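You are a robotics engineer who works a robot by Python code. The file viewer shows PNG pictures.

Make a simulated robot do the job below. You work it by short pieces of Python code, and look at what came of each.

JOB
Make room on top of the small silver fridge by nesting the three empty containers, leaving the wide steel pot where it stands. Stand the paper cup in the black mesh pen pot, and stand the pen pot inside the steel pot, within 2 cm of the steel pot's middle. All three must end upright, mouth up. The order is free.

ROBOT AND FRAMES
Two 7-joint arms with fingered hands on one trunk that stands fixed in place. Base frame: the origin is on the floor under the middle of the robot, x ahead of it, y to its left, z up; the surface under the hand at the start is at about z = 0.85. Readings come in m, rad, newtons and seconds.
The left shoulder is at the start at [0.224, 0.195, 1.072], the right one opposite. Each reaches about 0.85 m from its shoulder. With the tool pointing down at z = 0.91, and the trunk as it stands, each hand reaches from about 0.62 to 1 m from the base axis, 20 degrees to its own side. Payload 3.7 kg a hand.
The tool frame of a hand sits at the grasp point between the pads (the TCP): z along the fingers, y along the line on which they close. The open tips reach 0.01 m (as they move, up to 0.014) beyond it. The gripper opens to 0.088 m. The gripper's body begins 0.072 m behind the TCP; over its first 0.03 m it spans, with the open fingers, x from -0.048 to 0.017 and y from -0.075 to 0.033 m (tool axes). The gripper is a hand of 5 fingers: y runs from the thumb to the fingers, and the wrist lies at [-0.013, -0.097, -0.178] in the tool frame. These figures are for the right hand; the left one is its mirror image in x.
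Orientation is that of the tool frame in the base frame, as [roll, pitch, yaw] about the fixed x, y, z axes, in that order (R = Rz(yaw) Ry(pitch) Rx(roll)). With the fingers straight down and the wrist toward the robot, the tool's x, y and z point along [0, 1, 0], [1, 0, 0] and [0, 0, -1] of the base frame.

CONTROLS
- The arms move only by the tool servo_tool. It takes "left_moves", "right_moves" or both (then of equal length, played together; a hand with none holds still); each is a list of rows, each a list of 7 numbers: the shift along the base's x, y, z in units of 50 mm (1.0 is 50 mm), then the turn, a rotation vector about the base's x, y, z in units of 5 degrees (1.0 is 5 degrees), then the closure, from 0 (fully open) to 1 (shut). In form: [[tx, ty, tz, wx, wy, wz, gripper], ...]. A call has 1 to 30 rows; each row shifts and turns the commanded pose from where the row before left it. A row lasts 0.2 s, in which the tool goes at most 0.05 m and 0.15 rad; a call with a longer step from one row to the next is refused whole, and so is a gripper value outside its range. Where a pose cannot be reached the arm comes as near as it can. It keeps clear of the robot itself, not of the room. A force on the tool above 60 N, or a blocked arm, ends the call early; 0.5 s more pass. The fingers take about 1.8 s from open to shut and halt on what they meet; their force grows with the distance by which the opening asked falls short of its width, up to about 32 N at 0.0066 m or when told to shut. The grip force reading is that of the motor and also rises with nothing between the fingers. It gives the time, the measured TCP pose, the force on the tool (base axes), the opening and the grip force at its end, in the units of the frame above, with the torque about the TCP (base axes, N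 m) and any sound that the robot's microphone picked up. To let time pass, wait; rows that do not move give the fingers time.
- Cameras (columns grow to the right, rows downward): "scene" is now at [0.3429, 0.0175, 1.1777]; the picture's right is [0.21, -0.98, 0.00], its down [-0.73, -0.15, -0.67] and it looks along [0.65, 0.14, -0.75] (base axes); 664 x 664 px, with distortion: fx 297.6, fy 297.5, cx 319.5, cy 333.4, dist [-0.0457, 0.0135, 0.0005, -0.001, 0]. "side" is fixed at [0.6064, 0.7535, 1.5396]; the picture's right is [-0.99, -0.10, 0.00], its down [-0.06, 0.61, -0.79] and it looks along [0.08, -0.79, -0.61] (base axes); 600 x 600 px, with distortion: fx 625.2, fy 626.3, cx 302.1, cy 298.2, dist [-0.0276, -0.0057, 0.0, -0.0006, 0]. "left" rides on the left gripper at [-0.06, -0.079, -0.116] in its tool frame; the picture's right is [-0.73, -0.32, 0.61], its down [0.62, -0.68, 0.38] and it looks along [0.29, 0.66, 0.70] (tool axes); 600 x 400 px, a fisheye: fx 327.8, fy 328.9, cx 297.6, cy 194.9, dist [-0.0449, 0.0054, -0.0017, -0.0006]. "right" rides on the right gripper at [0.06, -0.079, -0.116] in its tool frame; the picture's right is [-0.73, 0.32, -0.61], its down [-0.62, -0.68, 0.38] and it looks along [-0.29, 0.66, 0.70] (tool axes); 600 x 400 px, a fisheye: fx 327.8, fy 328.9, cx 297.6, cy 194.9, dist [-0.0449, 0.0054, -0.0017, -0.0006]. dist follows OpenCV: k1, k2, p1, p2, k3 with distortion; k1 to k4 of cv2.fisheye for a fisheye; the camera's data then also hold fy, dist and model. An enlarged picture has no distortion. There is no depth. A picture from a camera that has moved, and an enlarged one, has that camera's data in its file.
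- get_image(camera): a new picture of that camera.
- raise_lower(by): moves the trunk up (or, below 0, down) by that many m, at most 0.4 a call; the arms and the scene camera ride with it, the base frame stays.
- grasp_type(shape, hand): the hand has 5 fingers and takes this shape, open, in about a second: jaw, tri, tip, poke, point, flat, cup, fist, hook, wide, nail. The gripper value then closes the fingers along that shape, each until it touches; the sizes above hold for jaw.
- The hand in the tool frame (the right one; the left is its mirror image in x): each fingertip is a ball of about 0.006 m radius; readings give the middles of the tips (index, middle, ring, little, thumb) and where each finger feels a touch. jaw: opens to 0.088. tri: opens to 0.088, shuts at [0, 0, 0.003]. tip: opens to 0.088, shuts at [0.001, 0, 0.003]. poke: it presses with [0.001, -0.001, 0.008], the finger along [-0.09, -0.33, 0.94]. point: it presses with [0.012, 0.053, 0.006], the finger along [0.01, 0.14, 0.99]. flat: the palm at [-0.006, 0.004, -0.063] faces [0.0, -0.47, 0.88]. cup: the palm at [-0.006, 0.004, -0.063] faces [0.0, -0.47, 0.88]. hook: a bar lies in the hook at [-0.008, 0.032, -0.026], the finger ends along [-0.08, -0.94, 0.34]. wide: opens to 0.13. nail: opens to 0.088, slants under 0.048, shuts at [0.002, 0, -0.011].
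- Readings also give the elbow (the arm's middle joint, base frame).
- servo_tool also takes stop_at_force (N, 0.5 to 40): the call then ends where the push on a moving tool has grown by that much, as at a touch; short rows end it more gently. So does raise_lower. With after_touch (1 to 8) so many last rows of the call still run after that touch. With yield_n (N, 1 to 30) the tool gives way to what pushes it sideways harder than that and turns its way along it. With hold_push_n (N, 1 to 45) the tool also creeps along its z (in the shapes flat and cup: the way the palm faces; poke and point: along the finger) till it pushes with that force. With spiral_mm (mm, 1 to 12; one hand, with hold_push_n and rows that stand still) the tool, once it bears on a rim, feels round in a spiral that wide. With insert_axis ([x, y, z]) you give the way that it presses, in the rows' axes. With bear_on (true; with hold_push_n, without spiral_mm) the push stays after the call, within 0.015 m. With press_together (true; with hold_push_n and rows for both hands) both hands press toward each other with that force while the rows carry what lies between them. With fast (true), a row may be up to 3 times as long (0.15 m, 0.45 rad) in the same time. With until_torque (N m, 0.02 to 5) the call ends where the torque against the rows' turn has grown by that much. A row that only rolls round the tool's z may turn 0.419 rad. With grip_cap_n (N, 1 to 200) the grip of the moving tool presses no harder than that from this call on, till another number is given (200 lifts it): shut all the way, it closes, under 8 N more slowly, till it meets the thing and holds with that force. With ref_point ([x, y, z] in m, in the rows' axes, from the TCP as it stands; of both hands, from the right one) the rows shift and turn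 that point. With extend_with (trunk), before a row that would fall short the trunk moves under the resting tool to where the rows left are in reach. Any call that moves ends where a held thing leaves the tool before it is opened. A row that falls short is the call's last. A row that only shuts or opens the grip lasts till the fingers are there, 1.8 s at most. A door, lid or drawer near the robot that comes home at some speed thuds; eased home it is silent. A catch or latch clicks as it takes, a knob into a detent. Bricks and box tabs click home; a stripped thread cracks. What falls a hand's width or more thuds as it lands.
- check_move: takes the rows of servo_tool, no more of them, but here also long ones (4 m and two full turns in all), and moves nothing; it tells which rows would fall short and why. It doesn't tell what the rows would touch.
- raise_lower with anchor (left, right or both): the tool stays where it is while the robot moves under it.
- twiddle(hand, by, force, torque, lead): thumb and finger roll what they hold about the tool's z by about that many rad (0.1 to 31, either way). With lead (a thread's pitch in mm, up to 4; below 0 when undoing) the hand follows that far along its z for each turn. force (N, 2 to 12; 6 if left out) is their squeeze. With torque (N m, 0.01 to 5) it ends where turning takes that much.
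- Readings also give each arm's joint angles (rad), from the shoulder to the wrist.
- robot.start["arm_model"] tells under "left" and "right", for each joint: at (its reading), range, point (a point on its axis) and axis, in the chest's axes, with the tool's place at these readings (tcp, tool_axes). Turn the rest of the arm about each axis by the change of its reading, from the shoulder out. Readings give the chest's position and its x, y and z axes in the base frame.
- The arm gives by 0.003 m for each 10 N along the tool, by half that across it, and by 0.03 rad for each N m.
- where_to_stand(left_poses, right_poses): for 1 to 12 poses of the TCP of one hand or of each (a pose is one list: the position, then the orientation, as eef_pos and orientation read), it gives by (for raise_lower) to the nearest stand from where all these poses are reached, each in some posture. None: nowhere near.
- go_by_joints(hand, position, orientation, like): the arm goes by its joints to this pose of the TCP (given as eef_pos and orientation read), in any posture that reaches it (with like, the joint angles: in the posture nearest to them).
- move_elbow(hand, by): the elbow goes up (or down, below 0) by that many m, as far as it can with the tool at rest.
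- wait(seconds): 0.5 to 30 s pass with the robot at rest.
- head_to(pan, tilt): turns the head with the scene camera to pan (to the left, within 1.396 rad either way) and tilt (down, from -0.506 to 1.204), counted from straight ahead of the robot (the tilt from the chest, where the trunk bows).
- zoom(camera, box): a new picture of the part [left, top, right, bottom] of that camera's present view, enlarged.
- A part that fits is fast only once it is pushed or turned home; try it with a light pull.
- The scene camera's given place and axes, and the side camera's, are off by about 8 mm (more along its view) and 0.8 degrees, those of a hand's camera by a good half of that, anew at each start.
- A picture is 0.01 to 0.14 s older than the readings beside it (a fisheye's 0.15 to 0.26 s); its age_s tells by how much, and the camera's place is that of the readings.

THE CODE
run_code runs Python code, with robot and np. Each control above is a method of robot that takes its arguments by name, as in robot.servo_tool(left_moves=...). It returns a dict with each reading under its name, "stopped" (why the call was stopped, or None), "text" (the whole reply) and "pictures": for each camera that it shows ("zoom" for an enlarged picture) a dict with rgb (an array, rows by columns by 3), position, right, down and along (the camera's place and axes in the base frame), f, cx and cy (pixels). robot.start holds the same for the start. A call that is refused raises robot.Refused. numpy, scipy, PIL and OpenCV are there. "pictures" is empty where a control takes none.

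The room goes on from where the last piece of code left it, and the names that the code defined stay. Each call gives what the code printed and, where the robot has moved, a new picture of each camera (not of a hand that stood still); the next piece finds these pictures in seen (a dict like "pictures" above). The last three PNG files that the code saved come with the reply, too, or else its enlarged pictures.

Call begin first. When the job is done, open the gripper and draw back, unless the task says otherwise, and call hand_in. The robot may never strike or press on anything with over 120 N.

Request:
begin()

```text
The code runs in /workdir/runs/start0.
time_s: 0.0
left_eef_pos: [0.4696, 0.2221, 1.1892]
left_orientation: [-3.14, 0.0, 1.571]
left_contact_force: [-0.2, 0.3, -0.4]
left_moment: [0.01, -0.01, 0.03]
left_opening: 0.0875
left_grasp_force: 0.0
left_shape: jaw
left_fingertips: [[-0.0052, 0.0486, 0.0019], [0.0093, 0.0512, 0.0035], [0.0234, 0.05, 0.0013], [0.0365, 0.0482, -0.0153], [-0.0001, -0.0502, 0.0009]]
left_joint angles: [2.791, 1.103, -0.969, 2.241, 1.911, -2.011, 1.206]
left_elbow: [0.3599, 0.4817, 1.1793]
right_eef_pos: [0.523, -0.2156, 1.223]
right_orientation: [3.141, 0.0, 1.57]
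right_contact_force: [-0.2, -0.2, 0.4]
right_moment: [0.03, 0.01, -0.02]
right_opening: 0.0875
right_grasp_force: 0.1
right_shape: jaw
right_fingertips: [[0.0051, 0.0494, 0.0019], [-0.0086, 0.0502, 0.0034], [-0.0236, 0.0506, -0.0001], [-0.0368, 0.048, -0.0155], [0.0004, -0.0501, 0.0017]]
right_joint angles: [2.808, 0.988, -1.052, 2.033, -1.365, 2.011, -2.056]
right_elbow: [0.3838, -0.459, 1.2012]
trunk travel left (down, up): [-0.1, 0.316]
chest position: [0.2082, 0.0004, 1.0839]
chest axes: [[0.8044, -0.0002, -0.5941], [0.0002, 1.0, 0.0], [0.5941, -0.0001, 0.8044]]
head pan, tilt: [0.208, 0.841]
at 0 s; pictures: scene, right, left, side
```

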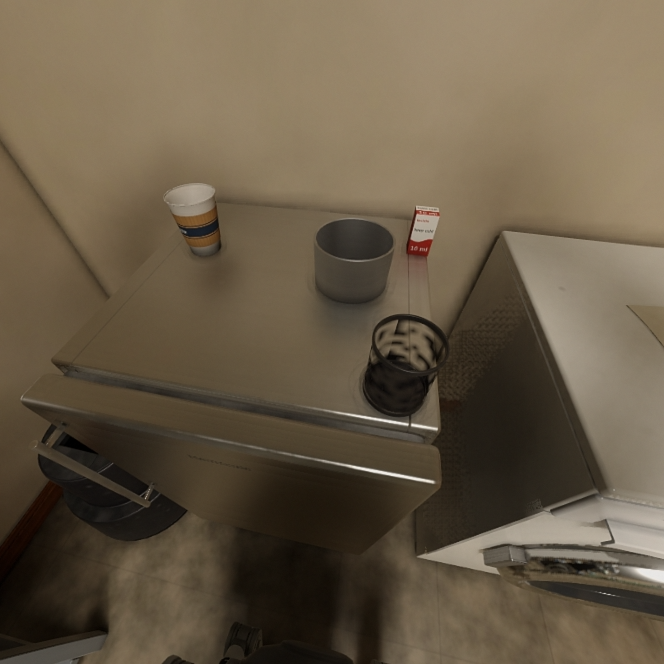

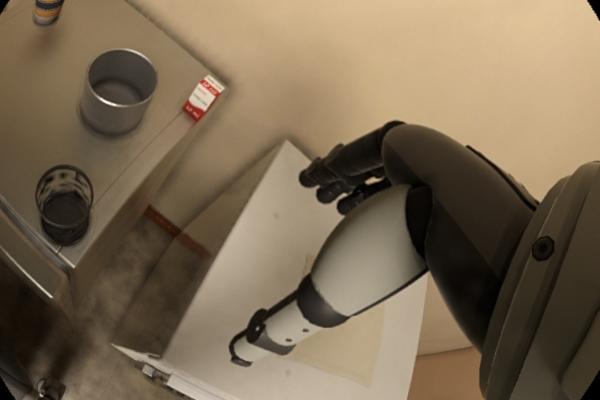

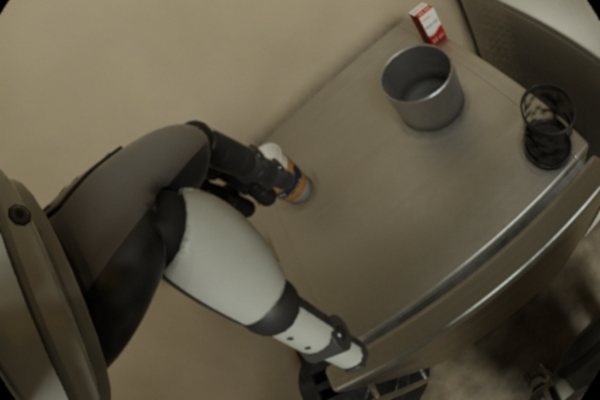

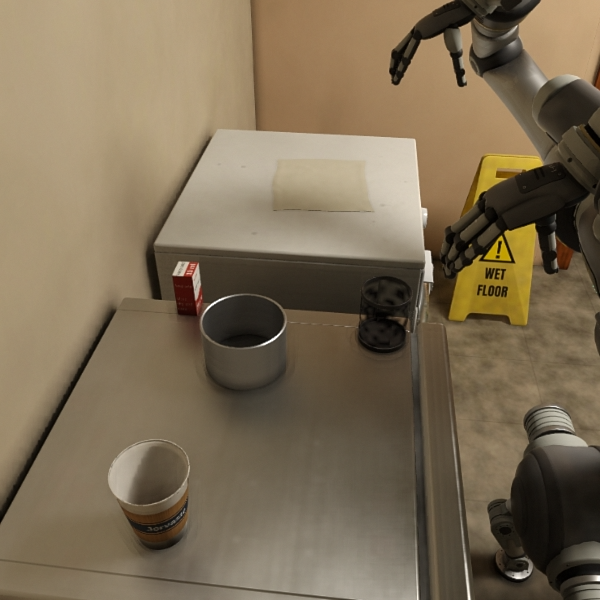

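```python
import cv2, pickle
from PIL import Image
print(robot.start.keys())
for k,v in robot.start['pictures'].items():
    print(k,{a:b for a,b in v.items() if a!='rgb'})
print(robot.start['arm_model'])
Z={}
def zoom(cam,box,name):
    r=robot.zoom(camera=cam,box=box)
    p=r['pictures']['zoom']; Z[name]=p
    Image.fromarray(p['rgb']).save(name+'.png')
    print(name,p['rgb'].shape,{a:b for a,b in p.items() if a!='rgb'})
    return p
zoom('scene',[290,190,470,430],'s1')
zoom('side',[170,240,430,410],'d1')
zoom('side',[80,420,220,560],'d2')
```

```text
dict_keys(['stopped', 'text', 'time_s', 'left_eef_pos', 'left_orientation', 'left_contact_force', 'left_moment', 'left_opening', 'left_grasp_force', 'left_shape', 'left_fingertips', 'left_joint angles', 'left_elbow', 'right_eef_pos', 'right_orientation', 'right_contact_force', 'right_moment', 'right_opening', 'right_grasp_force', 'right_shape', 'right_fingertips', 'right_joint angles', 'right_elbow', 'trunk travel left (down, up)', 'chest position', 'chest axes', 'head pan, tilt', 'pictures', 'arm_model'])
scene {'position': array([0.3429, 0.0175, 1.1777]), 'right': array([ 0.2052, -0.9787,  0.    ]), 'down': array([-0.7298, -0.153 , -0.6663]), 'along': array([ 0.6521,  0.1367, -0.7457]), 'f': 297.6, 'cx': 319.5, 'cy': 333.4, 'fy': 297.5, 'dist': array([-0.0457,  0.0135,  0.0005, -0.001 ,  0.    ]), 'model': 'radial', 'age_s': 0.141}
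right {'position': array([ 0.4442, -0.1565,  1.3415]), 'right': array([ 0.3221, -0.726 ,  0.6076]), 'down': array([-0.6815, -0.6233, -0.3833]), 'along': array([ 0.657 , -0.2907, -0.6956]), 'f': 327.8, 'cx': 297.6, 'cy': 194.9, 'fy': 328.9, 'dist': array([-0.0449,  0.0054, -0.0017, -0.0006]), 'model': 'fisheye', 'age_s': 0.21}
left {'position': array([0.3927, 0.162 , 1.3048]), 'right': array([-0.324 , -0.7257, -0.607 ]), 'down': array([-0.6803,  0.6246, -0.3836]), 'along': array([ 0.6575,  0.2886, -0.6959]), 'f': 327.8, 'cx': 297.6, 'cy': 194.9, 'fy': 328.9, 'dist': array([-0.0449,  0.0054, -0.0017, -0.0006]), 'model': 'fisheye', 'age_s': 0.213}
side {'position': array([0.6064, 0.7535, 1.5396]), 'right': array([-0.9946, -0.1039,  0.    ]), 'down': array([-0.0634,  0.6065, -0.7926]), 'along': array([ 0.0824, -0.7883, -0.6098]), 'f': 625.2, 'cx': 302.1, 'cy': 298.2, 'fy': 626.3, 'dist': array([-0.0276, -0.0057,  0.    , -0.0006,  0.    ]), 'model': 'radial', 'age_s': 0.118}
{'left': {'at': [2.79078, 1.1034, -0.96796, 2.241, 1.91061, -2.0101, 1.20585], 'range': [[-1.15192, 2.96706], [-0.40143, 2.56563], [-2.56563, 2.56563], [0.03491, 2.51327], [-2.86234, 2.86234], [-2.00713, 2.00713], [-3.00197, 3.00197]], 'point': [[0.02, 0.125, 0.0], [0.02, 0.195, 0.0], [0.0355, 0.2841, 0.0422], [0.0631, 0.481, 0.1674], [0.0305, 0.4119, 0.2362], [-0.0354, 0.2353, 0.3263], [0.0174, 0.2353, 0.3106]], 'axis': [[0.0, -1.0, 0.0], [-0.9391, 0.0, 0.3436], [-0.1548, -0.8927, -0.4232], [0.9475, -0.2555, 0.1924], [0.3155, 0.8454, -0.4311], [-0.2663, -0.3571, -0.8953], [-0.9585, 0.0, 0.2851]], 'slides': [False, False, False, False, False, False, False], 'tcp': [0.1482, 0.2227, 0.2407], 'tool_axes': [[-0.0001, 1.0, -0.0002], [0.8046, 0.0002, 0.5939], [0.5939, -0.0001, -0.8046]]}, 'right': {'at': [2.80893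, 0.98768, -1.05278, 2.03383, -1.3645, 2.00992, -2.05547], 'range': [[-1.15192, 2.96706], [-0.40143, 2.56563], [-2.56563, 2.56563], [0.03491, 2.51327], [-2.86234, 2.86234], [-2.00713, 2.00713], [-3.00197, 3.00197]], 'point': [[0.02, -0.125, 0.0], [0.02, -0.195, 0.0], [0.038, -0.2783, 0.052], [0.0729, -0.4584, 0.1986], [0.0464, -0.3957, 0.2756], [-0.0136, -0.2284, 0.3854], [0.0391, -0.2284, 0.3697]], 'axis': [[0.0, -1.0, 0.0], [0.9452, 0.0, -0.3266], [0.1798, -0.8347, 0.5205], [-0.9561, -0.2727, -0.107], [-0.2872, 0.8009, 0.5255], [-0.2523, 0.466, -0.8481], [0.9585, -0.0001, -0.2852]], 'slides': [False, False, False, False, False, False, False], 'tcp': [0.17, -0.2158, 0.2998], 'tool_axes': [[0.0001, 1.0, 0.0], [0.8046, -0.0001, 0.5939], [0.5939, 0.0, -0.8046]]}}
s1 (664, 664, 3) {'position': array([0.3429, 0.0175, 1.1777]), 'right': array([ 0.2052, -0.9787,  0.    ]), 'down': array([-0.7298, -0.153 , -0.6663]), 'along': array([ 0.6521,  0.1367, -0.7457]), 'f': 807.6, 'cx': 163.3, 'cy': 397.7, 'age_s': 0.141}
d1 (600, 600, 3) {'position': array([0.6064, 0.7535, 1.5396]), 'right': array([-0.9946, -0.1039,  0.    ]), 'down': array([-0.0634,  0.6065, -0.7926]), 'along': array([ 0.0824, -0.7883, -0.6098]), 'f': 1439.8, 'cx': 304.6, 'cy': 238.1, 'age_s': 0.118}
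d2 (600, 600, 3) {'position': array([0.6064, 0.7535, 1.5396]), 'right': array([-0.9946, -0.1039,  0.    ]), 'down': array([-0.0634,  0.6065, -0.7926]), 'along': array([ 0.0824, -0.7883, -0.6098]), 'f': 2644.6, 'cx': 947.3, 'cy': -515.3, 'age_s': 0.118}
at 0 s; pictures: s1.png, d1.png, d2.png
```

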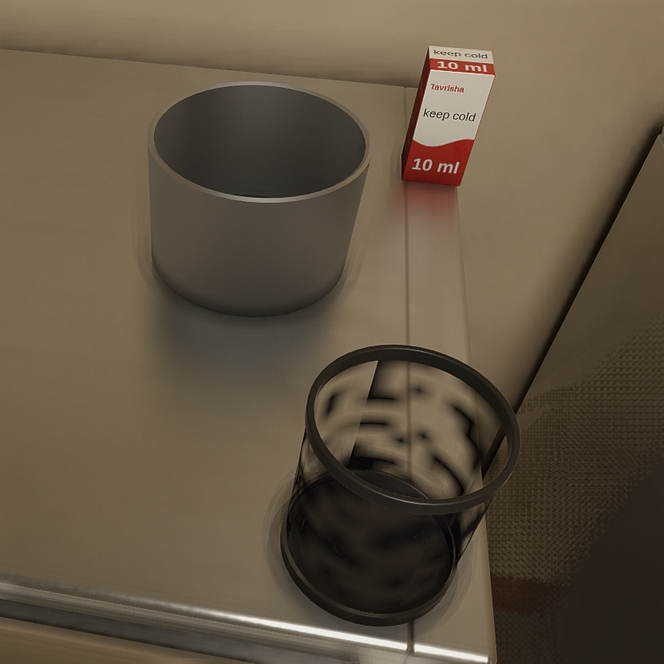

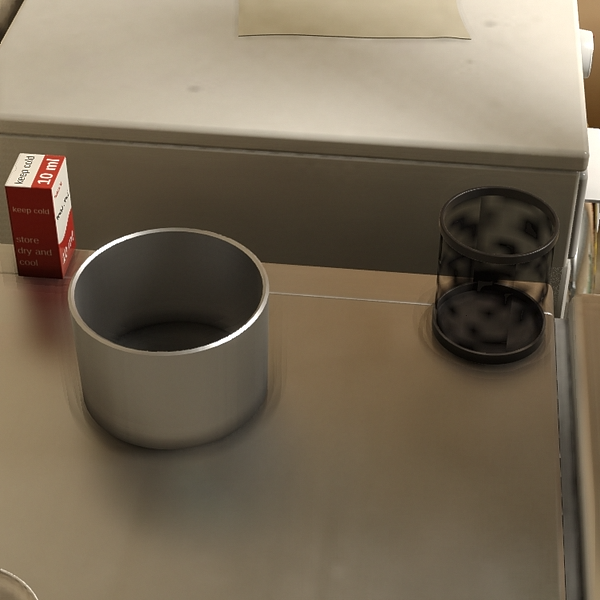

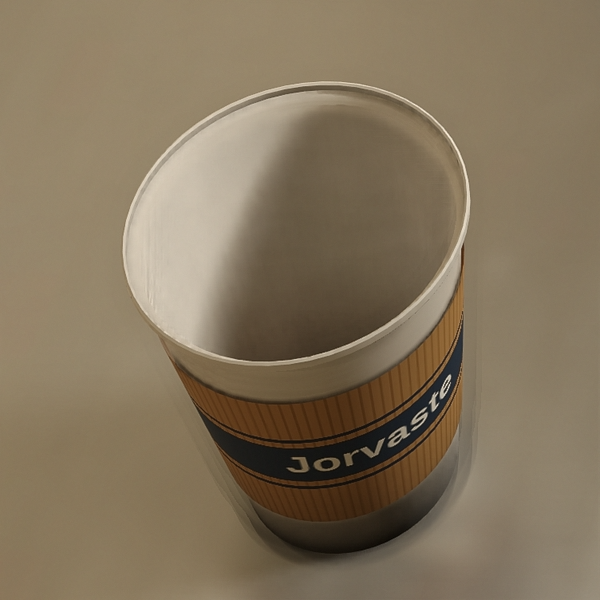

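```python
from scipy.optimize import least_squares
from scipy.spatial.transform import Rotation as Ro
zoom('scene',[140,165,245,270],'s2')
def ray(p,uv):
    uv=np.atleast_2d(np.array(uv,float))
    K=np.array([[p['f'],0,p['cx']],[0,p.get('fy',p['f']),p['cy']],[0,0,1]])
    if 'dist' in p and p.get('model')=='fisheye':
        n=cv2.fisheye.undistortPoints(uv[:,None,:],K,np.array(p['dist'],float))[:,0]
    elif 'dist' in p:
        n=cv2.undistortPoints(uv[:,None,:],K,np.array(p['dist'],float))[:,0]
    else:
        n=(uv-[p['cx'],p['cy']])/p['f']
    d=n[:,:1]*p['right']+n[:,1:]*p['down']+p['along']
    return d/np.linalg.norm(d,axis=1)[:,None]
def onz(p,uv,z):
    d=ray(p,uv); t=(z-p['position'][2])/d[:,2]
    return p['position']+d*t[:,None]
def proj(p,P):
    P=np.atleast_2d(P)-p['position']
    c=np.stack([P@p['right'],P@p['down'],P@p['along']],1)
    K=np.array([[p['f'],0,p['cx']],[0,p.get('fy',p['f']),p['cy']],[0,0,1]])
    if 'dist' in p and p.get('model')=='fisheye':
        return cv2.fisheye.projectPoints(c[:,None,:],np.zeros(3),np.zeros(3),K,np.array(p['dist'],float))[0][:,0]
    elif 'dist' in p:
        return cv2.projectPoints(c,np.zeros(3),np.zeros(3),K,np.array(p['dist'],float))[0][:,0]
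    return c[:,:2]/c[:,2:]*p['f']+[p['cx'],p['cy']]
def fitc(obs,x0,z=None):
    def f(x):
        zz=x[2] if z is None else z
        return np.concatenate([np.linalg.norm(onz(p,uv,zz)[:,:2]-x[:2],axis=1)-x[3] for p,uv in obs]+[[0 if z is None else x[2]-z]])
    r=least_squares(f,x0); return r.x.round(4),np.abs(r.fun).max().round(4)
pot_s=[(148,139),(165,107),(205,86),(250,82),(300,88),(345,110),(370,150),(355,180),(310,199),(270,203),(220,198),(170,176)]
pot_d=[(68,293),(85,256),(125,234),(170,228),(220,234),(255,256),(270,287),(255,321),(215,346),(165,356),(115,348),(80,323)]
pen_s=[(305,410),(320,373),(355,351),(395,345),(440,354),(490,384),(520,440),(510,478),(475,506),(430,515),(380,505),(325,466)]
pen_d=[(440,220),(450,200),(470,189),(495,186),(525,193),(550,209),(559,232),(550,250),(515,262),(480,259),(450,243)]
print('pot',fitc([(Z['s1'],pot_s),(Z['d1'],pot_d)],[.7,.05,.93,.06]))
print('pen',fitc([(Z['s1'],pen_s),(Z['d1'],pen_d)],[.55,-.05,.95,.04]))
for z in (.92,.93,.94,.95,.96):
    print(z,fitc([(Z['s1'],pot_s)],[.7,.05,.93,.06],z),fitc([(Z['d1'],pot_d)],[.7,.05,.93,.06],z))
    print(z,fitc([(Z['s1'],pen_s)],[.55,-.05,.93,.06],z),fitc([(Z['d1'],pen_d)],[.55,-.05,.93,.06],z))
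```

```text
s2 (664, 664, 3) {'position': array([0.3429, 0.0175, 1.1777]), 'right': array([ 0.2052, -0.9787,  0.    ]), 'down': array([-0.7298, -0.153 , -0.6663]), 'along': array([ 0.6521,  0.1367, -0.7457]), 'f': 1809.8, 'cx': 1118.7, 'cy': 1051.4, 'age_s': 0.141}
pot (array([0.7654, 0.0417, 0.9355, 0.0653]), np.float64(0.0143))
pen (array([ 0.5526, -0.0362,  0.9498,  0.041 ]), np.float64(0.0067))
0.92 (array([0.7856, 0.0522, 0.92  , 0.0675]), np.float64(0.002)) (array([0.7758, 0.0166, 0.92  , 0.068 ]), np.float64(0.0018))
0.92 (array([ 0.5759, -0.0388,  0.92  ,  0.0448]), np.float64(0.0013)) (array([ 0.5536, -0.0792,  0.92  ,  0.0439]), np.float64(0.002))
0.93 (array([0.7684, 0.0508, 0.93  , 0.0649]), np.float64(0.0019)) (array([0.7731, 0.0285, 0.93  , 0.0669]), np.float64(0.0017))
0.93 (array([ 0.5669, -0.0366,  0.93  ,  0.0431]), np.float64(0.0012)) (array([ 0.5545, -0.0658,  0.93  ,  0.0432]), np.float64(0.0019))
0.94 (array([0.7512, 0.0495, 0.94  , 0.0623]), np.float64(0.0019)) (array([0.7703, 0.0404, 0.94  , 0.0658]), np.float64(0.0017))
0.94 (array([ 0.5578, -0.0344,  0.94  ,  0.0414]), np.float64(0.0012)) (array([ 0.5553, -0.0523,  0.94  ,  0.0425]), np.float64(0.0019))
0.95 (array([0.734 , 0.0481, 0.95  , 0.0597]), np.float64(0.0018)) (array([0.7676, 0.0523, 0.95  , 0.0647]), np.float64(0.0017))
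0.95 (array([ 0.5488, -0.0322,  0.95  ,  0.0396]), np.float64(0.0011)) (array([ 0.5562, -0.0389,  0.95  ,  0.0418]), np.float64(0.0019))
0.96 (array([0.7169, 0.0468, 0.96  , 0.0571]), np.float64(0.0017)) (array([0.7649, 0.0642, 0.96  , 0.0636]), np.float64(0.0017))
0.96 (array([ 0.5398, -0.03  ,  0.96  ,  0.0379]), np.float64(0.0011)) (array([ 0.557 , -0.0255,  0.96  ,  0.0411]), np.float64(0.0018))
at 0 s; pictures: s2.png
```

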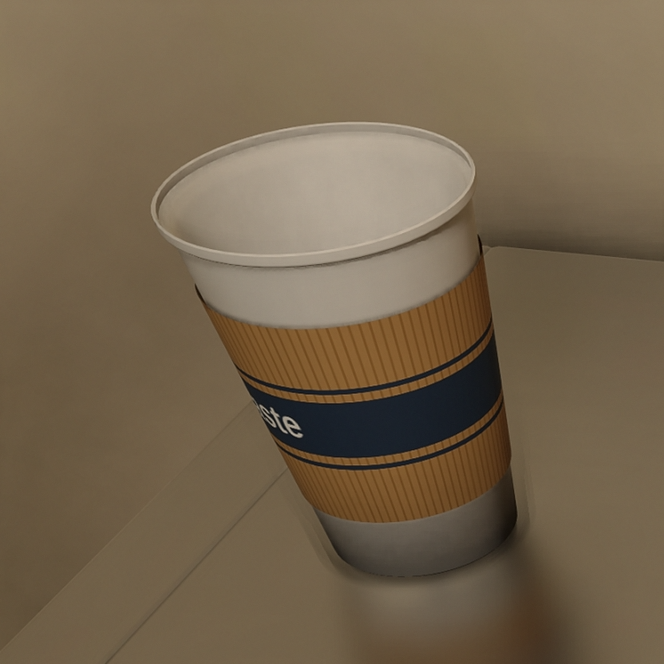

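```python
cup_s=[(151,208),(175,170),(230,141),(300,126),(360,122),(420,130),(460,148),(476,178),(462,208),(410,240),(340,260),(270,266),(200,256),(165,235)]
cup_d=[(123,255),(135,195),(175,140),(240,100),(325,82),(400,97),(450,138),(471,200),(455,260),(400,322),(330,358),(260,367),(190,354),(145,315)]
print('cup',fitc([(Z['s2'],cup_s),(Z['d2'],cup_d)],[.75,.35,.95,.04]))
for z in (.94,.95,.96,.97,.98):
    print(z,fitc([(Z['s2'],cup_s)],[.75,.35,.95,.04],z),fitc([(Z['d2'],cup_d)],[.75,.35,.95,.04],z))
cupb_s=[(338,555),(365,572),(400,577),(450,571),(490,555),(516,528)]
cupb_d=[(262,522),(295,546),(340,553),(390,541),(430,512),(452,478)]
penb_s=[(280,540),(290,578),(325,611),(375,626),(420,617),(448,590)]
penb_d=[(433,325),(442,345),(465,359),(495,365),(525,358),(542,342)]
potb_s=[(155,275),(180,300),(215,313),(255,316),(300,309),(335,288)]
potb_d=[(85,405),(105,432),(140,446),(175,449),(215,442),(250,422),(266,398)]
for z in (.84,.85,.86):
    print(z)
    print(' cup',fitc([(Z['s2'],cupb_s)],[.75,.35,.95,.04],z),fitc([(Z['d2'],cupb_d)],[.75,.35,.95,.04],z))
    print(' pen',fitc([(Z['s1'],penb_s)],[.55,-.04,.95,.04],z),fitc([(Z['d1'],penb_d)],[.55,-.04,.95,.04],z))
    print(' pot',fitc([(Z['s1'],potb_s)],[.77,.04,.95,.06],z),fitc([(Z['d1'],potb_d)],[.77,.04,.95,.06],z))
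S=robot.start['pictures']
for c,pts in (('right',[(122,77),(65,190)]),('left',[(418,73),(548,110)])):
    print(c,onz(S[c],pts[0],.94),onz(S[c],pts[1],.95))
zoom('right',[20,30,240,250],'r1');zoom('left',[370,0,590,220],'l1')
```

```text
cup (array([0.816 , 0.342 , 0.958 , 0.0462]), np.float64(0.011))
0.94 (array([0.8473, 0.3748, 0.94  , 0.05  ]), np.float64(0.0028)) (array([0.8299, 0.3236, 0.94  , 0.0469]), np.float64(0.0007))
0.95 (array([0.826 , 0.3598, 0.95  , 0.0479]), np.float64(0.0026)) (array([0.8262, 0.3307, 0.95  , 0.0461]), np.float64(0.0006))
0.96 (array([0.8048, 0.3448, 0.96  , 0.0458]), np.float64(0.0025)) (array([0.8224, 0.3379, 0.96  , 0.0453]), np.float64(0.0006))
0.97 (array([0.7836, 0.3297, 0.97  , 0.0437]), np.float64(0.0024)) (array([0.8187, 0.3451, 0.97  , 0.0445]), np.float64(0.0006))
0.98 (array([0.7624, 0.3147, 0.98  , 0.0416]), np.float64(0.0023)) (array([0.815 , 0.3522, 0.98  , 0.0438]), np.float64(0.0006))
0.84
 cup (array([-490.7135, -260.5601,    0.84  ,  556.4738]), np.float64(0.0111)) (array([-127.4713,  336.4935,    0.84  ,  359.7887]), np.float64(0.0084))
 pen (array([ 0.5641, -0.0355,  0.84  ,  0.0412]), np.float64(0.0004)) (array([ 0.5548, -0.058 ,  0.84  ,  0.0408]), np.float64(0.0004))
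 pot (array([0.7802, 0.0528, 0.84  , 0.0669]), np.float64(0.001)) (array([0.7737, 0.0237, 0.84  , 0.0661]), np.float64(0.0007))
0.85
 cup (array([-352.0519, -186.9497,    0.85  ,  399.4682]), np.float64(0.0107)) (array([-110.9644,  293.2215,    0.85  ,  313.4688]), np.float64(0.0083))
 pen (array([ 0.5575, -0.0339,  0.85  ,  0.04  ]), np.float64(0.0004)) (array([ 0.5555, -0.0464,  0.85  ,  0.0402]), np.float64(0.0004))
 pot (array([0.7673, 0.0518, 0.85  , 0.0649]), np.float64(0.001)) (array([0.7713, 0.0341, 0.85  , 0.0652]), np.float64(0.0007))
0.86
 cup (array([-523.6475, -278.0431,    0.86  ,  593.7273]), np.float64(0.0104)) (array([-102.6342,  271.3932,    0.86  ,  290.0985]), np.float64(0.0081))
 pen (array([ 0.551 , -0.0324,  0.86  ,  0.0388]), np.float64(0.0004)) (array([ 0.5563, -0.0348,  0.86  ,  0.0397]), np.float64(0.0004))
 pot (array([0.7543, 0.0507, 0.86  , 0.063 ]), np.float64(0.001)) (array([0.7689, 0.0445, 0.86  , 0.0642]), np.float64(0.0007))
right [[0.76818026 0.03612357 0.94      ]] [[ 0.5665809  -0.04000721  0.95      ]]
left [[0.76685046 0.03748667 0.94      ]] [[ 0.55951754 -0.04140186  0.95      ]]
r1 (600, 600, 3) {'position': array([ 0.4442, -0.1565,  1.3415]), 'right': array([ 0.3221, -0.726 ,  0.6076]), 'down': array([-0.6815, -0.6233, -0.3833]), 'along': array([ 0.657 , -0.2907, -0.6956]), 'f': 479.1, 'cx': 685.9, 'cy': 445.2, 'age_s': 0.21}
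l1 (600, 600, 3) {'position': array([0.3927, 0.162 , 1.3048]), 'right': array([-0.324 , -0.7257, -0.607 ]), 'down': array([-0.6803,  0.6246, -0.3836]), 'along': array([ 0.6575,  0.2886, -0.6959]), 'f': 265.7, 'cx': 30.1, 'cy': 569.6, 'age_s': 0.213}
at 0 s; pictures: r1.png, l1.png
```

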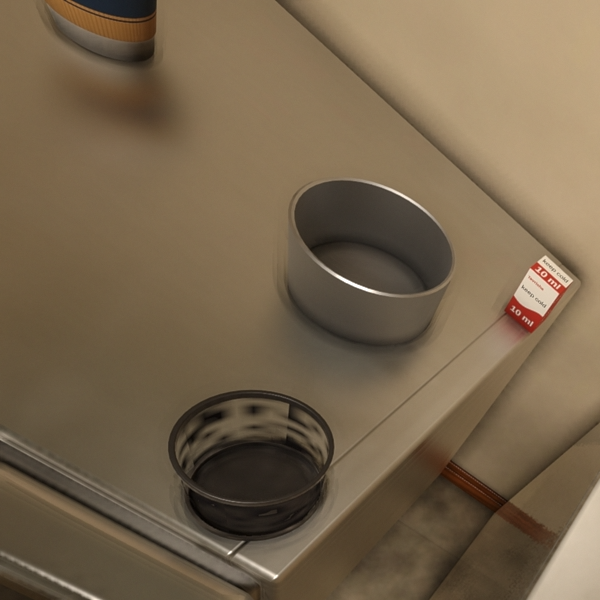

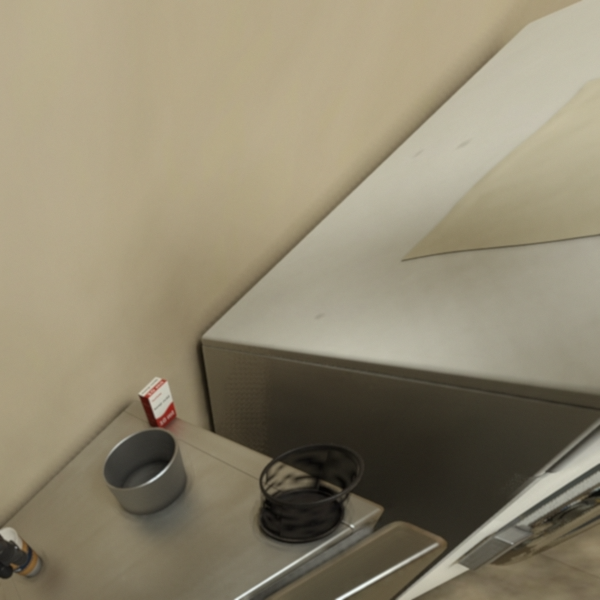

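```python
print('fridge back',onz(S['scene'],[(220,203),(320,211),(410,219)],.85).round(3))
print('fridge back side',onz(S['side'],[(123,298),(60,420),(0,520)],.85).round(3))
print('box',onz(Z['s1'],[(402,180),(461,185)],.85).round(3))
print('cupb',fitc([(Z['s2'],cupb_s)],[.82,.35,.85,.03],.853),fitc([(Z['d2'],cupb_d)],[.82,.335,.85,.03],.853))
st=dict(robot.start)
def Rz_tool(yaw_deg,tilt=0):
    # fingers down, y axis rotated yaw from +x ; tilt>0 tips the fingers forward (wrist goes back/down)
    return Ro.from_euler('z',yaw_deg,degrees=True)*Ro.from_euler('y',-tilt,degrees=True)*Ro.from_euler('xyz',[np.pi,0,np.pi/2])
def cur(h):
    return np.array(st[h+'_eef_pos']),Ro.from_euler('xyz',st[h+'_orientation'])
def mkrows(p0,R0,p1,R1,g,step=0.03,rstep=0.1,n=None):
    d=np.array(p1)-p0; w=(R1*R0.inv()).as_rotvec()
    if n is None: n=int(max(1,np.ceil(np.linalg.norm(d)/step),np.ceil(np.linalg.norm(w)/rstep)))
    return [list(map(float,list(d/n/0.05)+list(np.degrees(w)/n/5)+[g])) for _ in range(n)]
def check(h,wps):
    p,R=cur(h); rows=[]
    for q,Q in wps:
        rows+=mkrows(p,R,q,Q,0,n=1); p,R=np.array(q),Q
    r=robot.check_move(**{h+'_moves':rows}); return r['text']
for yaw in (0,30,50,70,90):
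    R=Rz_tool(yaw)
    print('R yaw',yaw,check('right',[((.558,-.04,1.06),R),((.558,-.04,.93),R),((.558,-.04,1.06),R),((.768,.039,1.06),R),((.768,.039,.93),R)]))
for yaw in (20,0,-20,-45,-70):
    R=Rz_tool(yaw)
    print('L yaw',yaw,check('left',[((.823,.338,1.06),R),((.823,.338,.93),R),((.823,.338,1.09),R),((.768,.039,1.09),R),((.768,.039,.96),R)]))
```

```text
fridge back [[ 1.004  0.408  0.85 ]
 [ 1.01   0.156  0.85 ]
 [ 1.016 -0.053  0.85 ]]
fridge back side [[ 1.023 -0.105  0.85 ]
 [ 1.018  0.186  0.85 ]
 [ 1.027  0.352  0.85 ]]
box [[ 0.869 -0.047  0.85 ]
 [ 0.872 -0.088  0.85 ]]
cupb (array([0.8049, 0.344 , 0.853 , 0.0294]), np.float64(0.0003)) (array([0.8216, 0.3402, 0.853 , 0.0303]), np.float64(0.0001))
R yaw 0 every row is in reach
right fingertips at the last pose, as now bent (base frame): [[0.817, 0.044, 0.929], [0.818, 0.03, 0.928], [0.818, 0.016, 0.931], [0.816, 0.003, 0.947], [0.718, 0.039, 0.93]]
R yaw 30 every row is in reach
right fingertips at the last pose, as now bent (base frame): [[0.808, 0.068, 0.929], [0.816, 0.056, 0.928], [0.823, 0.044, 0.931], [0.828, 0.032, 0.947], [0.725, 0.014, 0.93]]
R yaw 50 every row is in reach
right fingertips at the last pose, as now bent (base frame): [[0.796, 0.08, 0.929], [0.807, 0.071, 0.928], [0.818, 0.062, 0.931], [0.826, 0.052, 0.947], [0.736, 0.0, 0.93]]
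R yaw 70 right hand would fall short: row 4, 5 (row 4: joint 7 at its end (1 is at the shoulder); short by 0.163 m and 0.017 rad; another posture of the arm reaches the last pose; with extend_with the robot looks for a place from which the rows are in reach)
right fingertips at the last pose, as now bent (base frame): [[0.78, 0.087, 0.929], [0.794, 0.083, 0.928], [0.807, 0.078, 0.931], [0.818, 0.072, 0.947], [0.751, -0.008, 0.93]]
R yaw 90 right hand would fall short: row 1, 2, 3, 4, 5 (row 1: joint 6, 7 at its end (1 is at the shoulder); short by 0.028 m and 0.175 rad; another posture of the arm reaches the last pose; with extend_with the robot looks for a place from which the rows are in reach)
right fingertips at the last pose, as now bent (base frame): [[0.763, 0.088, 0.929], [0.777, 0.089, 0.928], [0.791, 0.089, 0.931], [0.804, 0.087, 0.947], [0.768, -0.011, 0.93]]
L yaw 20 every row is in reach
left fingertips at the last pose, as now bent (base frame): [[0.817, 0.052, 0.958], [0.813, 0.065, 0.957], [0.808, 0.078, 0.96], [0.802, 0.09, 0.976], [0.722, 0.023, 0.959]]
L yaw 0 every row is in reach
left fingertips at the last pose, as now bent (base frame): [[0.818, 0.035, 0.958], [0.819, 0.049, 0.957], [0.819, 0.063, 0.96], [0.817, 0.076, 0.976], [0.719, 0.04, 0.959]]
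L yaw -20 every row is in reach
left fingertips at the last pose, as now bent (base frame): [[0.813, 0.018, 0.958], [0.819, 0.031, 0.957], [0.824, 0.044, 0.96], [0.826, 0.057, 0.976], [0.722, 0.057, 0.959]]
L yaw -45 every row is in reach
left fingertips at the last pose, as now bent (base frame): [[0.8, 0.001, 0.958], [0.811, 0.011, 0.957], [0.82, 0.021, 0.96], [0.828, 0.031, 0.976], [0.733, 0.075, 0.959]]
L yaw -70 left hand would fall short: row 1, 3 (row 1: the arm is stretched; short by 0.004 m and 0.0 rad; another posture of the arm reaches the last pose; with extend_with the robot looks for a place from which the rows are in reach)
left fingertips at the last pose, as now bent (base frame): [[0.781, -0.008, 0.958], [0.794, -0.004, 0.957], [0.808, 0.001, 0.96], [0.819, 0.007, 0.976], [0.752, 0.087, 0.959]]
at 0 s; pictures: scene, side
```

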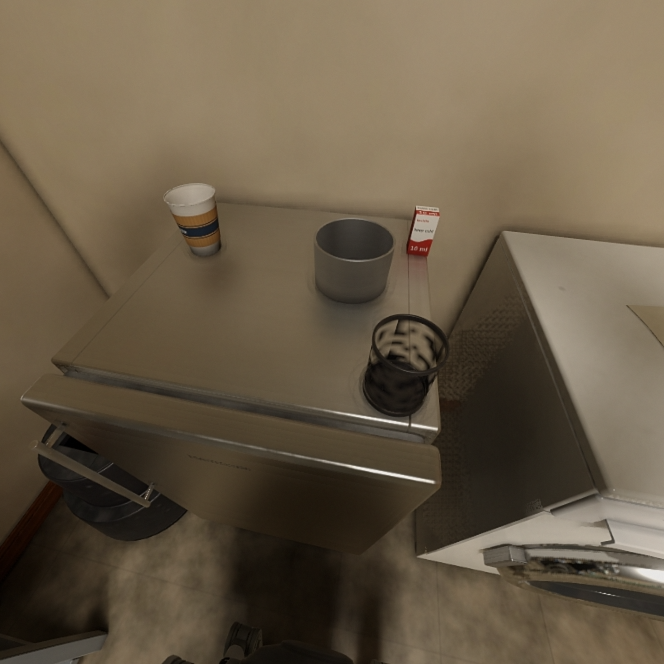

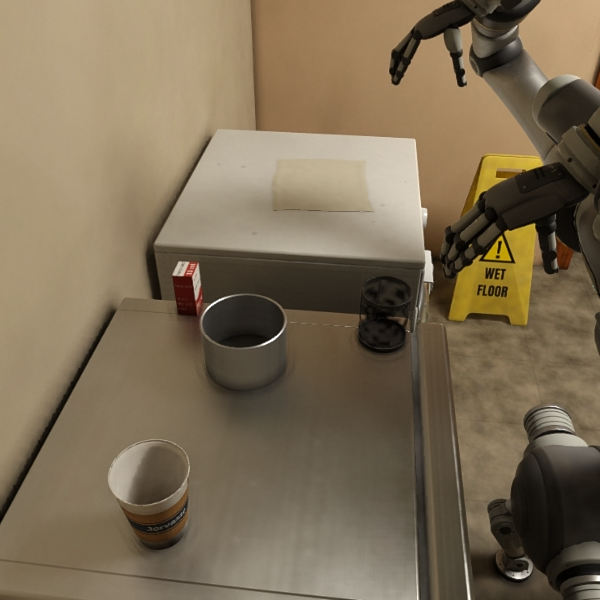

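```python
def upd(r):
    for k,v in r.items():
        if k not in('pictures',): st[k]=v
    return r
def show(h,r=None):
    print('stopped',st.get('stopped'),'t',st['time_s'])
    for k in st:
        if k.startswith(h+'_') and 'joint' not in k: print(' ',k,st[k])
G={'left':0.,'right':0.}
CMD={}
def move(h,p,R=None,g=None,step=0.03,rstep=0.1,n=None,hold=0,**kw):
    p0,R0=cur(h)
    if R is None: R=R0
    if g is None: g=G[h]
    G[h]=g
    rows=mkrows(p0,R0,p,R,g,step,rstep,n)+[[0,0,0,0,0,0,g]]*hold
    r=upd(robot.servo_tool(**{h+'_moves':rows},**kw))
    if r['stopped']: print('STOPPED',r['stopped'])
    return r
r=upd(robot.grasp_type(shape='wide',hand='right'))
RR=Rz_tool(30)
r=move('right',(.60,-.10,1.14),RR)
H=[r['pictures']['right']]
r=move('right',(.558,-.04,1.05),RR,hold=2)
print(r['text'])
```

```text
Traceback (most recent call last):
  File "code5", line 24, in <module>
    H=[r['pictures']['right']]
       ~~~~~~~~~~~~~^^^^^^^^^
KeyError: 'right'
at 3 s; pictures: scene, right, side
```

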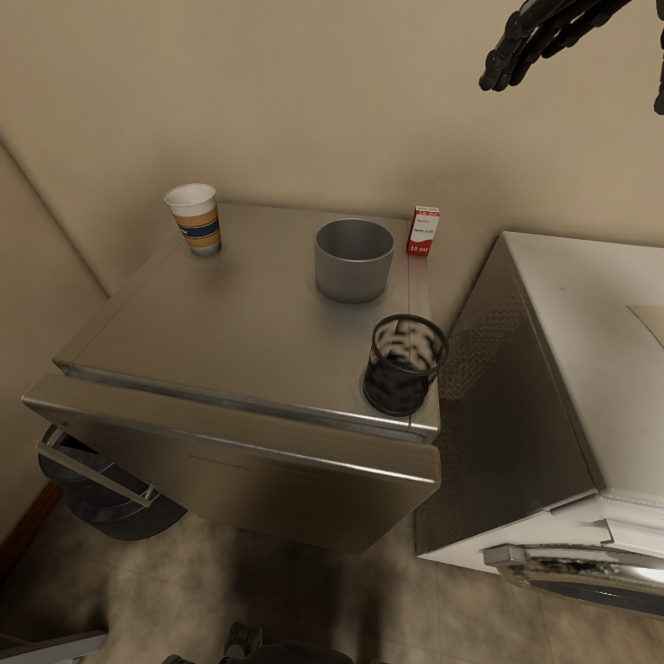

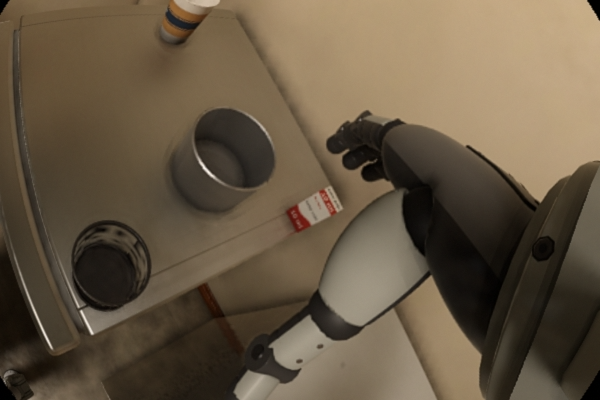

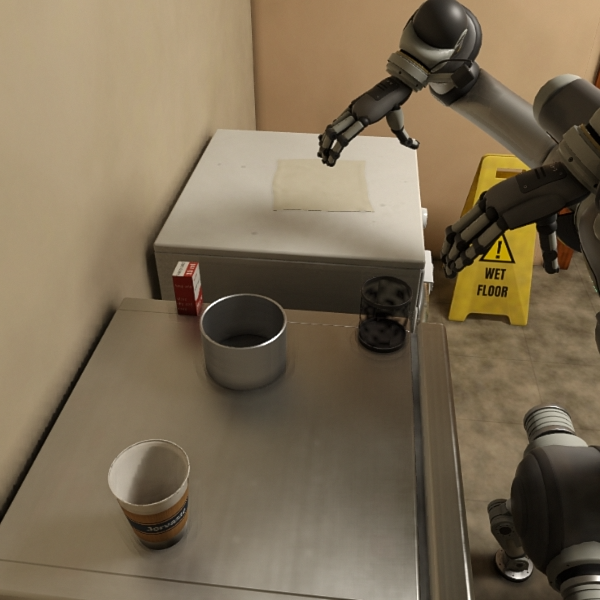

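```python
print(r['text']); print(r['pictures'].keys())
H=[seen['right']]
zoom('right',[50,90,300,340],'r2')
r=move('right',(.558,-.04,1.04),RR,hold=2)
print(r['text'])
zoom('right',[40,80,340,380],'r3')
```

```text
time_s: 2.8
left_eef_pos: [0.4694, 0.2223, 1.1894]
left_orientation: [-3.14, 0.0, 1.571]
left_contact_force: [-0.3, -1.5, 0.5]
left_moment: [0.03, -0.02, -0.01]
left_opening: 0.0875
left_grasp_force: 0.1
left_shape: jaw
left_fingertips: [[-0.0052, 0.0486, 0.0019], [0.0093, 0.0512, 0.0035], [0.0234, 0.05, 0.0013], [0.0365, 0.0482, -0.0153], [-0.0001, -0.0502, 0.0009]]
left_joint angles: [2.789, 1.103, -0.969, 2.241, 1.909, -2.009, 1.206]
left_elbow: [0.3586, 0.479, 1.1825]
right_eef_pos: [0.6006, -0.1009, 1.1392]
right_orientation: [3.14, 0.003, 2.093]
right_contact_force: [0.2, -0.3, 0.0]
right_moment: [0.01, 0.0, 0.0]
right_opening: 0.13
right_grasp_force: 0.0
right_shape: wide
right_fingertips: [[0.0051, 0.0708, -0.0127], [-0.0093, 0.0712, -0.0107], [-0.0231, 0.072, -0.0141], [-0.0381, 0.0641, -0.0312], [-0.0001, -0.0706, -0.0132]]
right_joint angles: [2.513, 0.81, -1.103, 2.037, -1.508, 1.609, -2.381]
right_elbow: [0.458, -0.4158, 1.1604]
right joints allow a turn about the tool's z of: [1.396, -0.524]
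trunk travel left (down, up): [-0.1, 0.316]
chest position: [0.2078, 0.0005, 1.0844]
chest axes: [[0.8054, 0.0, -0.5927], [0.0, 1.0, -0.0001], [0.5927, 0.0001, 0.8054]]
head pan, tilt: [0.208, 0.841]
dict_keys([])
r2 (600, 600, 3) {'position': array([ 0.5017, -0.0887,  1.2559]), 'right': array([ 0.6409, -0.4647,  0.6111]), 'down': array([-0.2766, -0.8822, -0.3809]), 'along': array([ 0.716 ,  0.0749, -0.694 ]), 'f': 540.9, 'cx': 595.4, 'cy': 244.5, 'age_s': 0.225}
time_s: 4.5
left_eef_pos: [0.4698, 0.2221, 1.189]
left_orientation: [-3.14, 0.0, 1.571]
left_contact_force: [-0.1, 0.1, 0.0]
left_mean force: [0.08, -0.24, 0.11]
left_moment: [-0.02, 0.01, -0.01]
left_opening: 0.0875
left_grasp_force: 0.0
left_shape: jaw
left_fingertips: [[-0.0052, 0.0486, 0.0019], [0.0093, 0.0512, 0.0035], [0.0234, 0.05, 0.0013], [0.0365, 0.0482, -0.0153], [-0.0001, -0.0502, 0.0009]]
left_joint angles: [2.786, 1.105, -0.97, 2.243, 1.908, -2.007, 1.204]
left_elbow: [0.3586, 0.479, 1.1825]
right_eef_pos: [0.5581, -0.0394, 1.0419]
right_orientation: [-3.136, -0.007, 2.095]
right_contact_force: [-0.1, 0.0, 0.0]
right_mean force: [0.01, 0.08, -0.36]
right_moment: [0.0, -0.01, 0.0]
right_opening: 0.13
right_grasp_force: 0.2
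right_shape: wide
right_fingertips: [[0.0051, 0.0708, -0.0127], [-0.0093, 0.0712, -0.0107], [-0.0231, 0.072, -0.0141], [-0.0382, 0.0651, -0.0312], [-0.0001, -0.0706, -0.0132]]
right_joint angles: [2.393, 0.726, -1.215, 2.318, -1.703, 1.522, -2.049]
right_elbow: [0.4837, -0.393, 1.1336]
right joints allow a turn about the tool's z of: [5.411, -0.698]
trunk travel left (down, up): [-0.1, 0.316]
chest position: [0.2078, 0.0001, 1.085]
chest axes: [[0.8061, 0.0, -0.5918], [0.0, 1.0, 0.0], [0.5918, 0.0, 0.8061]]
head pan, tilt: [0.208, 0.841]
r3 (600, 600, 3) {'position': array([ 0.4607, -0.0273,  1.1598]), 'right': array([ 0.6468, -0.4698,  0.6008]), 'down': array([-0.2813, -0.8792, -0.3847]), 'along': array([ 0.7089,  0.0798, -0.7008]), 'f': 416.2, 'cx': 537.9, 'cy': 211.3, 'age_s': 0.217}
at 5 s; pictures: scene, right, side, r2.png, r3.png
```

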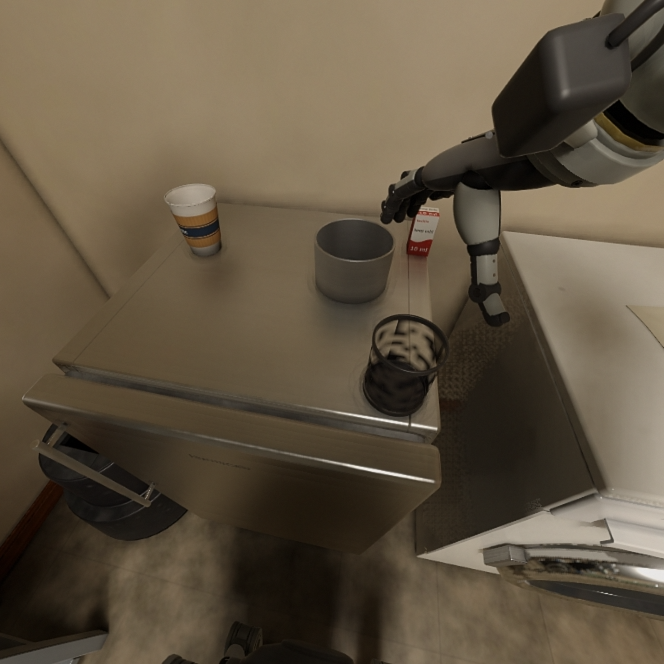

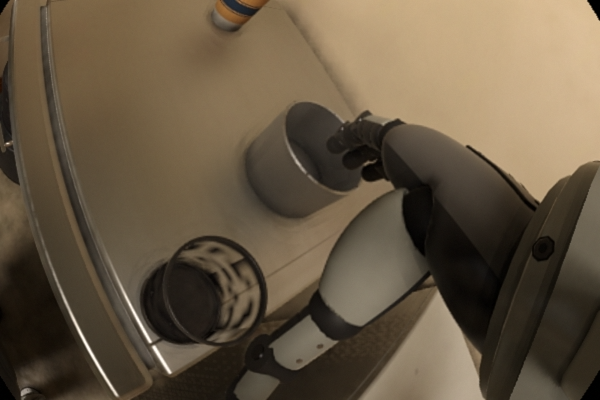

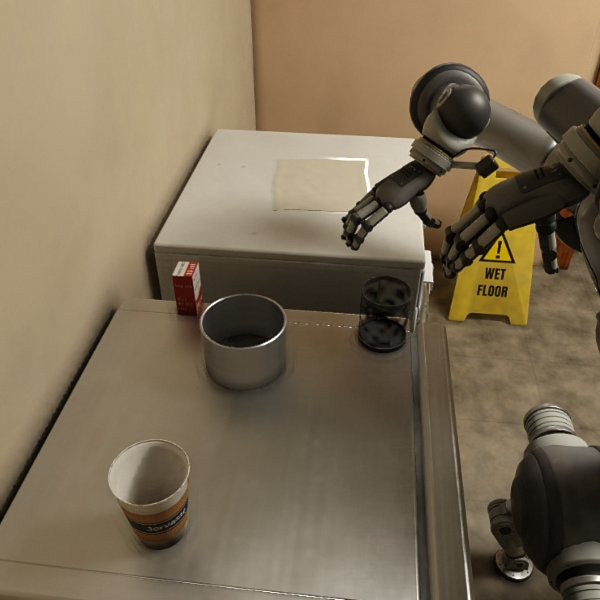

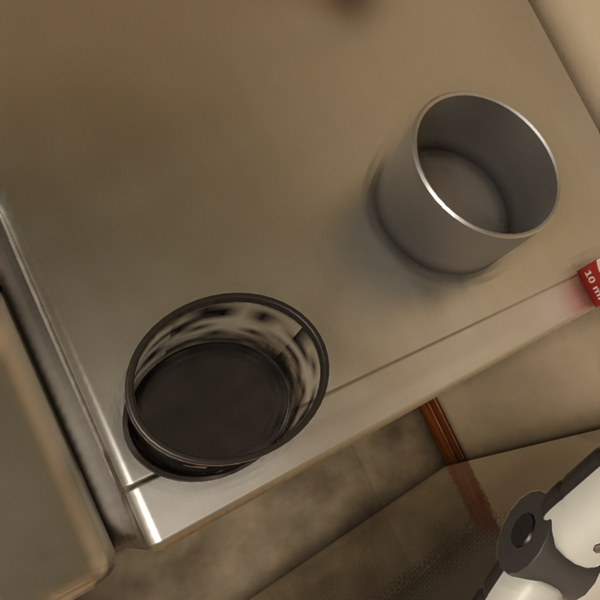

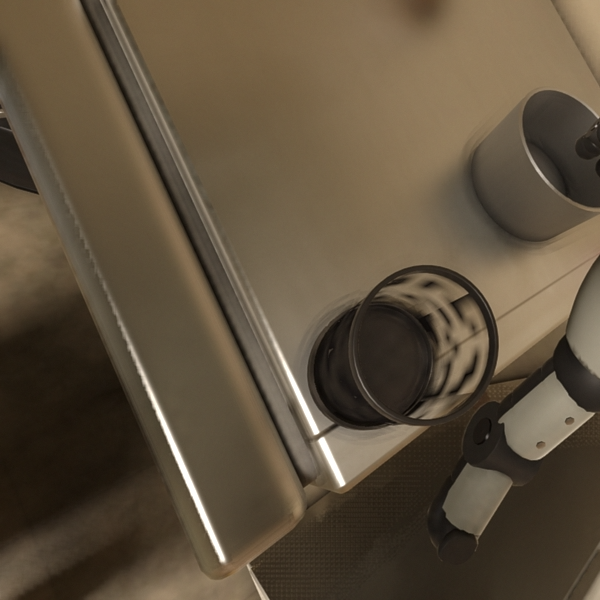

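```python
OBS=[] # (cam, pic, circle, pts)
OBS+=[('scene',Z['s1'],'pot',pot_s),('side',Z['d1'],'pot',pot_d),('scene',Z['s1'],'pen',pen_s),('side',Z['d1'],'pen',pen_d),
('scene',Z['s2'],'cup',cup_s),('side',Z['d2'],'cup',cup_d),('scene',Z['s2'],'cupb',cupb_s),('side',Z['d2'],'cupb',cupb_d),
('scene',Z['s1'],'penb',penb_s),('side',Z['d1'],'penb',penb_d),('scene',Z['s1'],'potb',potb_s),('side',Z['d1'],'potb',potb_d),
('right',Z['r1'],'pot',[(289,212),(305,187),(340,178),(385,186),(430,215),(455,258),(442,286),(400,297),(350,287),(305,253)]),
('right',Z['r1'],'pen',[(168,450),(180,418),(215,397),(255,390),(300,398),(328,422),(335,452),(318,486),(280,504),(240,508),(200,497),(175,474)]),
('right',Z['r2'],'pot',[(412,140),(425,105),(458,92),(500,103),(540,135),(560,185),(549,222),(515,238),(475,231),(435,199)]),
('right',Z['r2'],'pen',[(125,392),(140,345),(185,305),(240,293),(290,305),(320,335),(329,370),(315,412),(270,452),(210,468),(160,457),(133,428)]),
('right',Z['r3'],'pen',[(349,345),(358,305),(385,277),(425,265),(465,277),(490,305),(499,342),(488,385),(460,413),(420,426),(380,413),(357,383)]),
('right',Z['r3'],'penb',[(308,375),(316,403),(340,425),(365,430),(315,345)]),
('right',Z['r3'],'pot',[(520,125),(528,97),(548,87),(580,99),(528,160),(555,193),(590,210)]),
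('right',Z['r2'],'potb',[(376,195),(385,230),(415,260),(450,273),(480,268)]),
]
PT=[] # (cam,pic,P,uv)
pr,Rr=cur('right')
PT.append(('right',Z['r3'],pr+Rr.apply(st['right_fingertips'][4]),(458,546)))
print(proj(Z['r3'],pr+Rr.apply(st['right_fingertips'])))
for c in ('scene','side','right'): print(c,proj(seen[c],pr+Rr.apply(st['right_fingertips'])).round(1))
cams=['scene','side','right','left']
def corr(p,e):
    B=np.stack([p['right'],p['down'],p['along']],1)
    B2=B@Ro.from_rotvec(e[3:]).as_matrix()
    q=dict(p); q['position']=p['position']+B@e[:3]; q['right'],q['down'],q['along']=B2.T
    return q
def circles(x):
    return {'pot':(x[0],x[1],x[2],x[3]),'potb':(x[0],x[1],x[15],x[4]),'pen':(x[5],x[6],x[7],x[8]),'penb':(x[5],x[6],x[15],x[9]),
            'cup':(x[10],x[11],x[12],x[13]),'cupb':(x[10],x[11],x[15],x[14])}
def bundle(OBS,PT):
    x0=np.r_[.768,.039,.94,.065,.064,.558,-.04,.95,.042,.04,.823,.338,.958,.045,.03,.853,np.zeros(24)]
    def f(x):
        C=circles(x); E=dict(zip(cams,x[16:].reshape(4,6))); out=[]
        for c,p,n,uv in OBS:
            cx,cy,z,r=C[n]
            out.append((np.linalg.norm(onz(corr(p,E[c]),uv,z)[:,:2]-[cx,cy],axis=1)-r)/0.0015)
        for c,p,P,uv in PT:
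            q=corr(p,E[c]); d=ray(q,uv)[0]; v=P-q['position']
            out.append((v-d*(v@d))/0.0015)
        for c in cams:
            s=1 if c in('scene','side') else .55
            out.append(E[c]/(s*np.array([.005,.005,.008,.008,.008,.008])))
        out.append([(x[15]-.85)/.01])
        return np.concatenate(out)
    r=least_squares(f,x0,loss='soft_l1')
    sd=np.sqrt(np.diag(np.linalg.inv(r.jac.T@r.jac)))
    for k,v in circles(r.x).items(): print(k,np.round(v,4),np.round(circles(sd)[k],4))
    E=dict(zip(cams,r.x[16:].reshape(4,6)))
    for c in cams: print(c,E[c].round(4))
    print('rms',np.sqrt(np.mean(r.fun**2)))
    return circles(r.x),E
C,E=bundle(OBS,PT)
zoom('scene',[360,160,540,340],'s3'); zoom('side',[330,170,460,300],'d3')
```

```text
[[592.70721865 149.616487  ]
 [611.27773232 171.92291941]
 [636.81425071 186.76396712]
 [686.87011168 202.30592798]
 [464.6283742  524.9615117 ]]
scene [[399.3 208. ]
 [412.4 208. ]
 [425.6 202.3]
 [449.1 184.8]
 [517.3 306.2]]
side [[349.6 247.1]
 [344.7 243.4]
 [340.  236.9]
 [339.9 220.9]
 [431.5 223.8]]
right [[340.1 146.9]
 [354.5 164.2]
 [373.8 175.9]
 [409.7 188.1]
 [249.4 401.9]]
pot [0.7775 0.0387 0.9302 0.0651] [0.0027 0.0019 0.0033 0.0005]
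potb [0.7775 0.0387 0.8463 0.0641] [0.0027 0.0019 0.0036 0.0009]
pen [ 0.5645 -0.044   0.9404  0.0419] [0.0017 0.0013 0.0032 0.0004]
penb [ 0.5645 -0.044   0.8463  0.0403] [0.0017 0.0013 0.0036 0.0007]
cup [0.8254 0.3386 0.9552 0.0454] [0.0031 0.0035 0.0034 0.0005]
cupb [0.8254 0.3386 0.8463 0.0312] [0.0031 0.0035 0.0036 0.0011]
scene [ 0.003  -0.0084 -0.0018 -0.0099  0.0181  0.01  ]
side [-0.0014 -0.0008  0.009  -0.0063 -0.0067 -0.0096]
right [ 0.0001  0.      0.0039 -0.0014  0.0003 -0.0013]
left [0. 0. 0. 0. 0. 0.]
rms 0.6482412006152402
s3 (664, 664, 3) {'position': array([0.3422, 0.0176, 1.1787]), 'right': array([ 2.054e-01, -9.787e-01, -1.000e-04]), 'down': array([-0.7299, -0.1531, -0.6662]), 'along': array([ 0.652 ,  0.1369, -0.7458]), 'f': 1051.9, 'cx': -143.4, 'cy': 637.5, 'age_s': 0.114}
d3 (600, 600, 3) {'position': array([0.6064, 0.7535, 1.5396]), 'right': array([-0.9946, -0.1039,  0.    ]), 'down': array([-0.0634,  0.6065, -0.7926]), 'along': array([ 0.0824, -0.7883, -0.6098]), 'f': 2872.5, 'cx': -128.2, 'cy': 590.7, 'age_s': 0.125}
at 5 s; pictures: s3.png, d3.png
```

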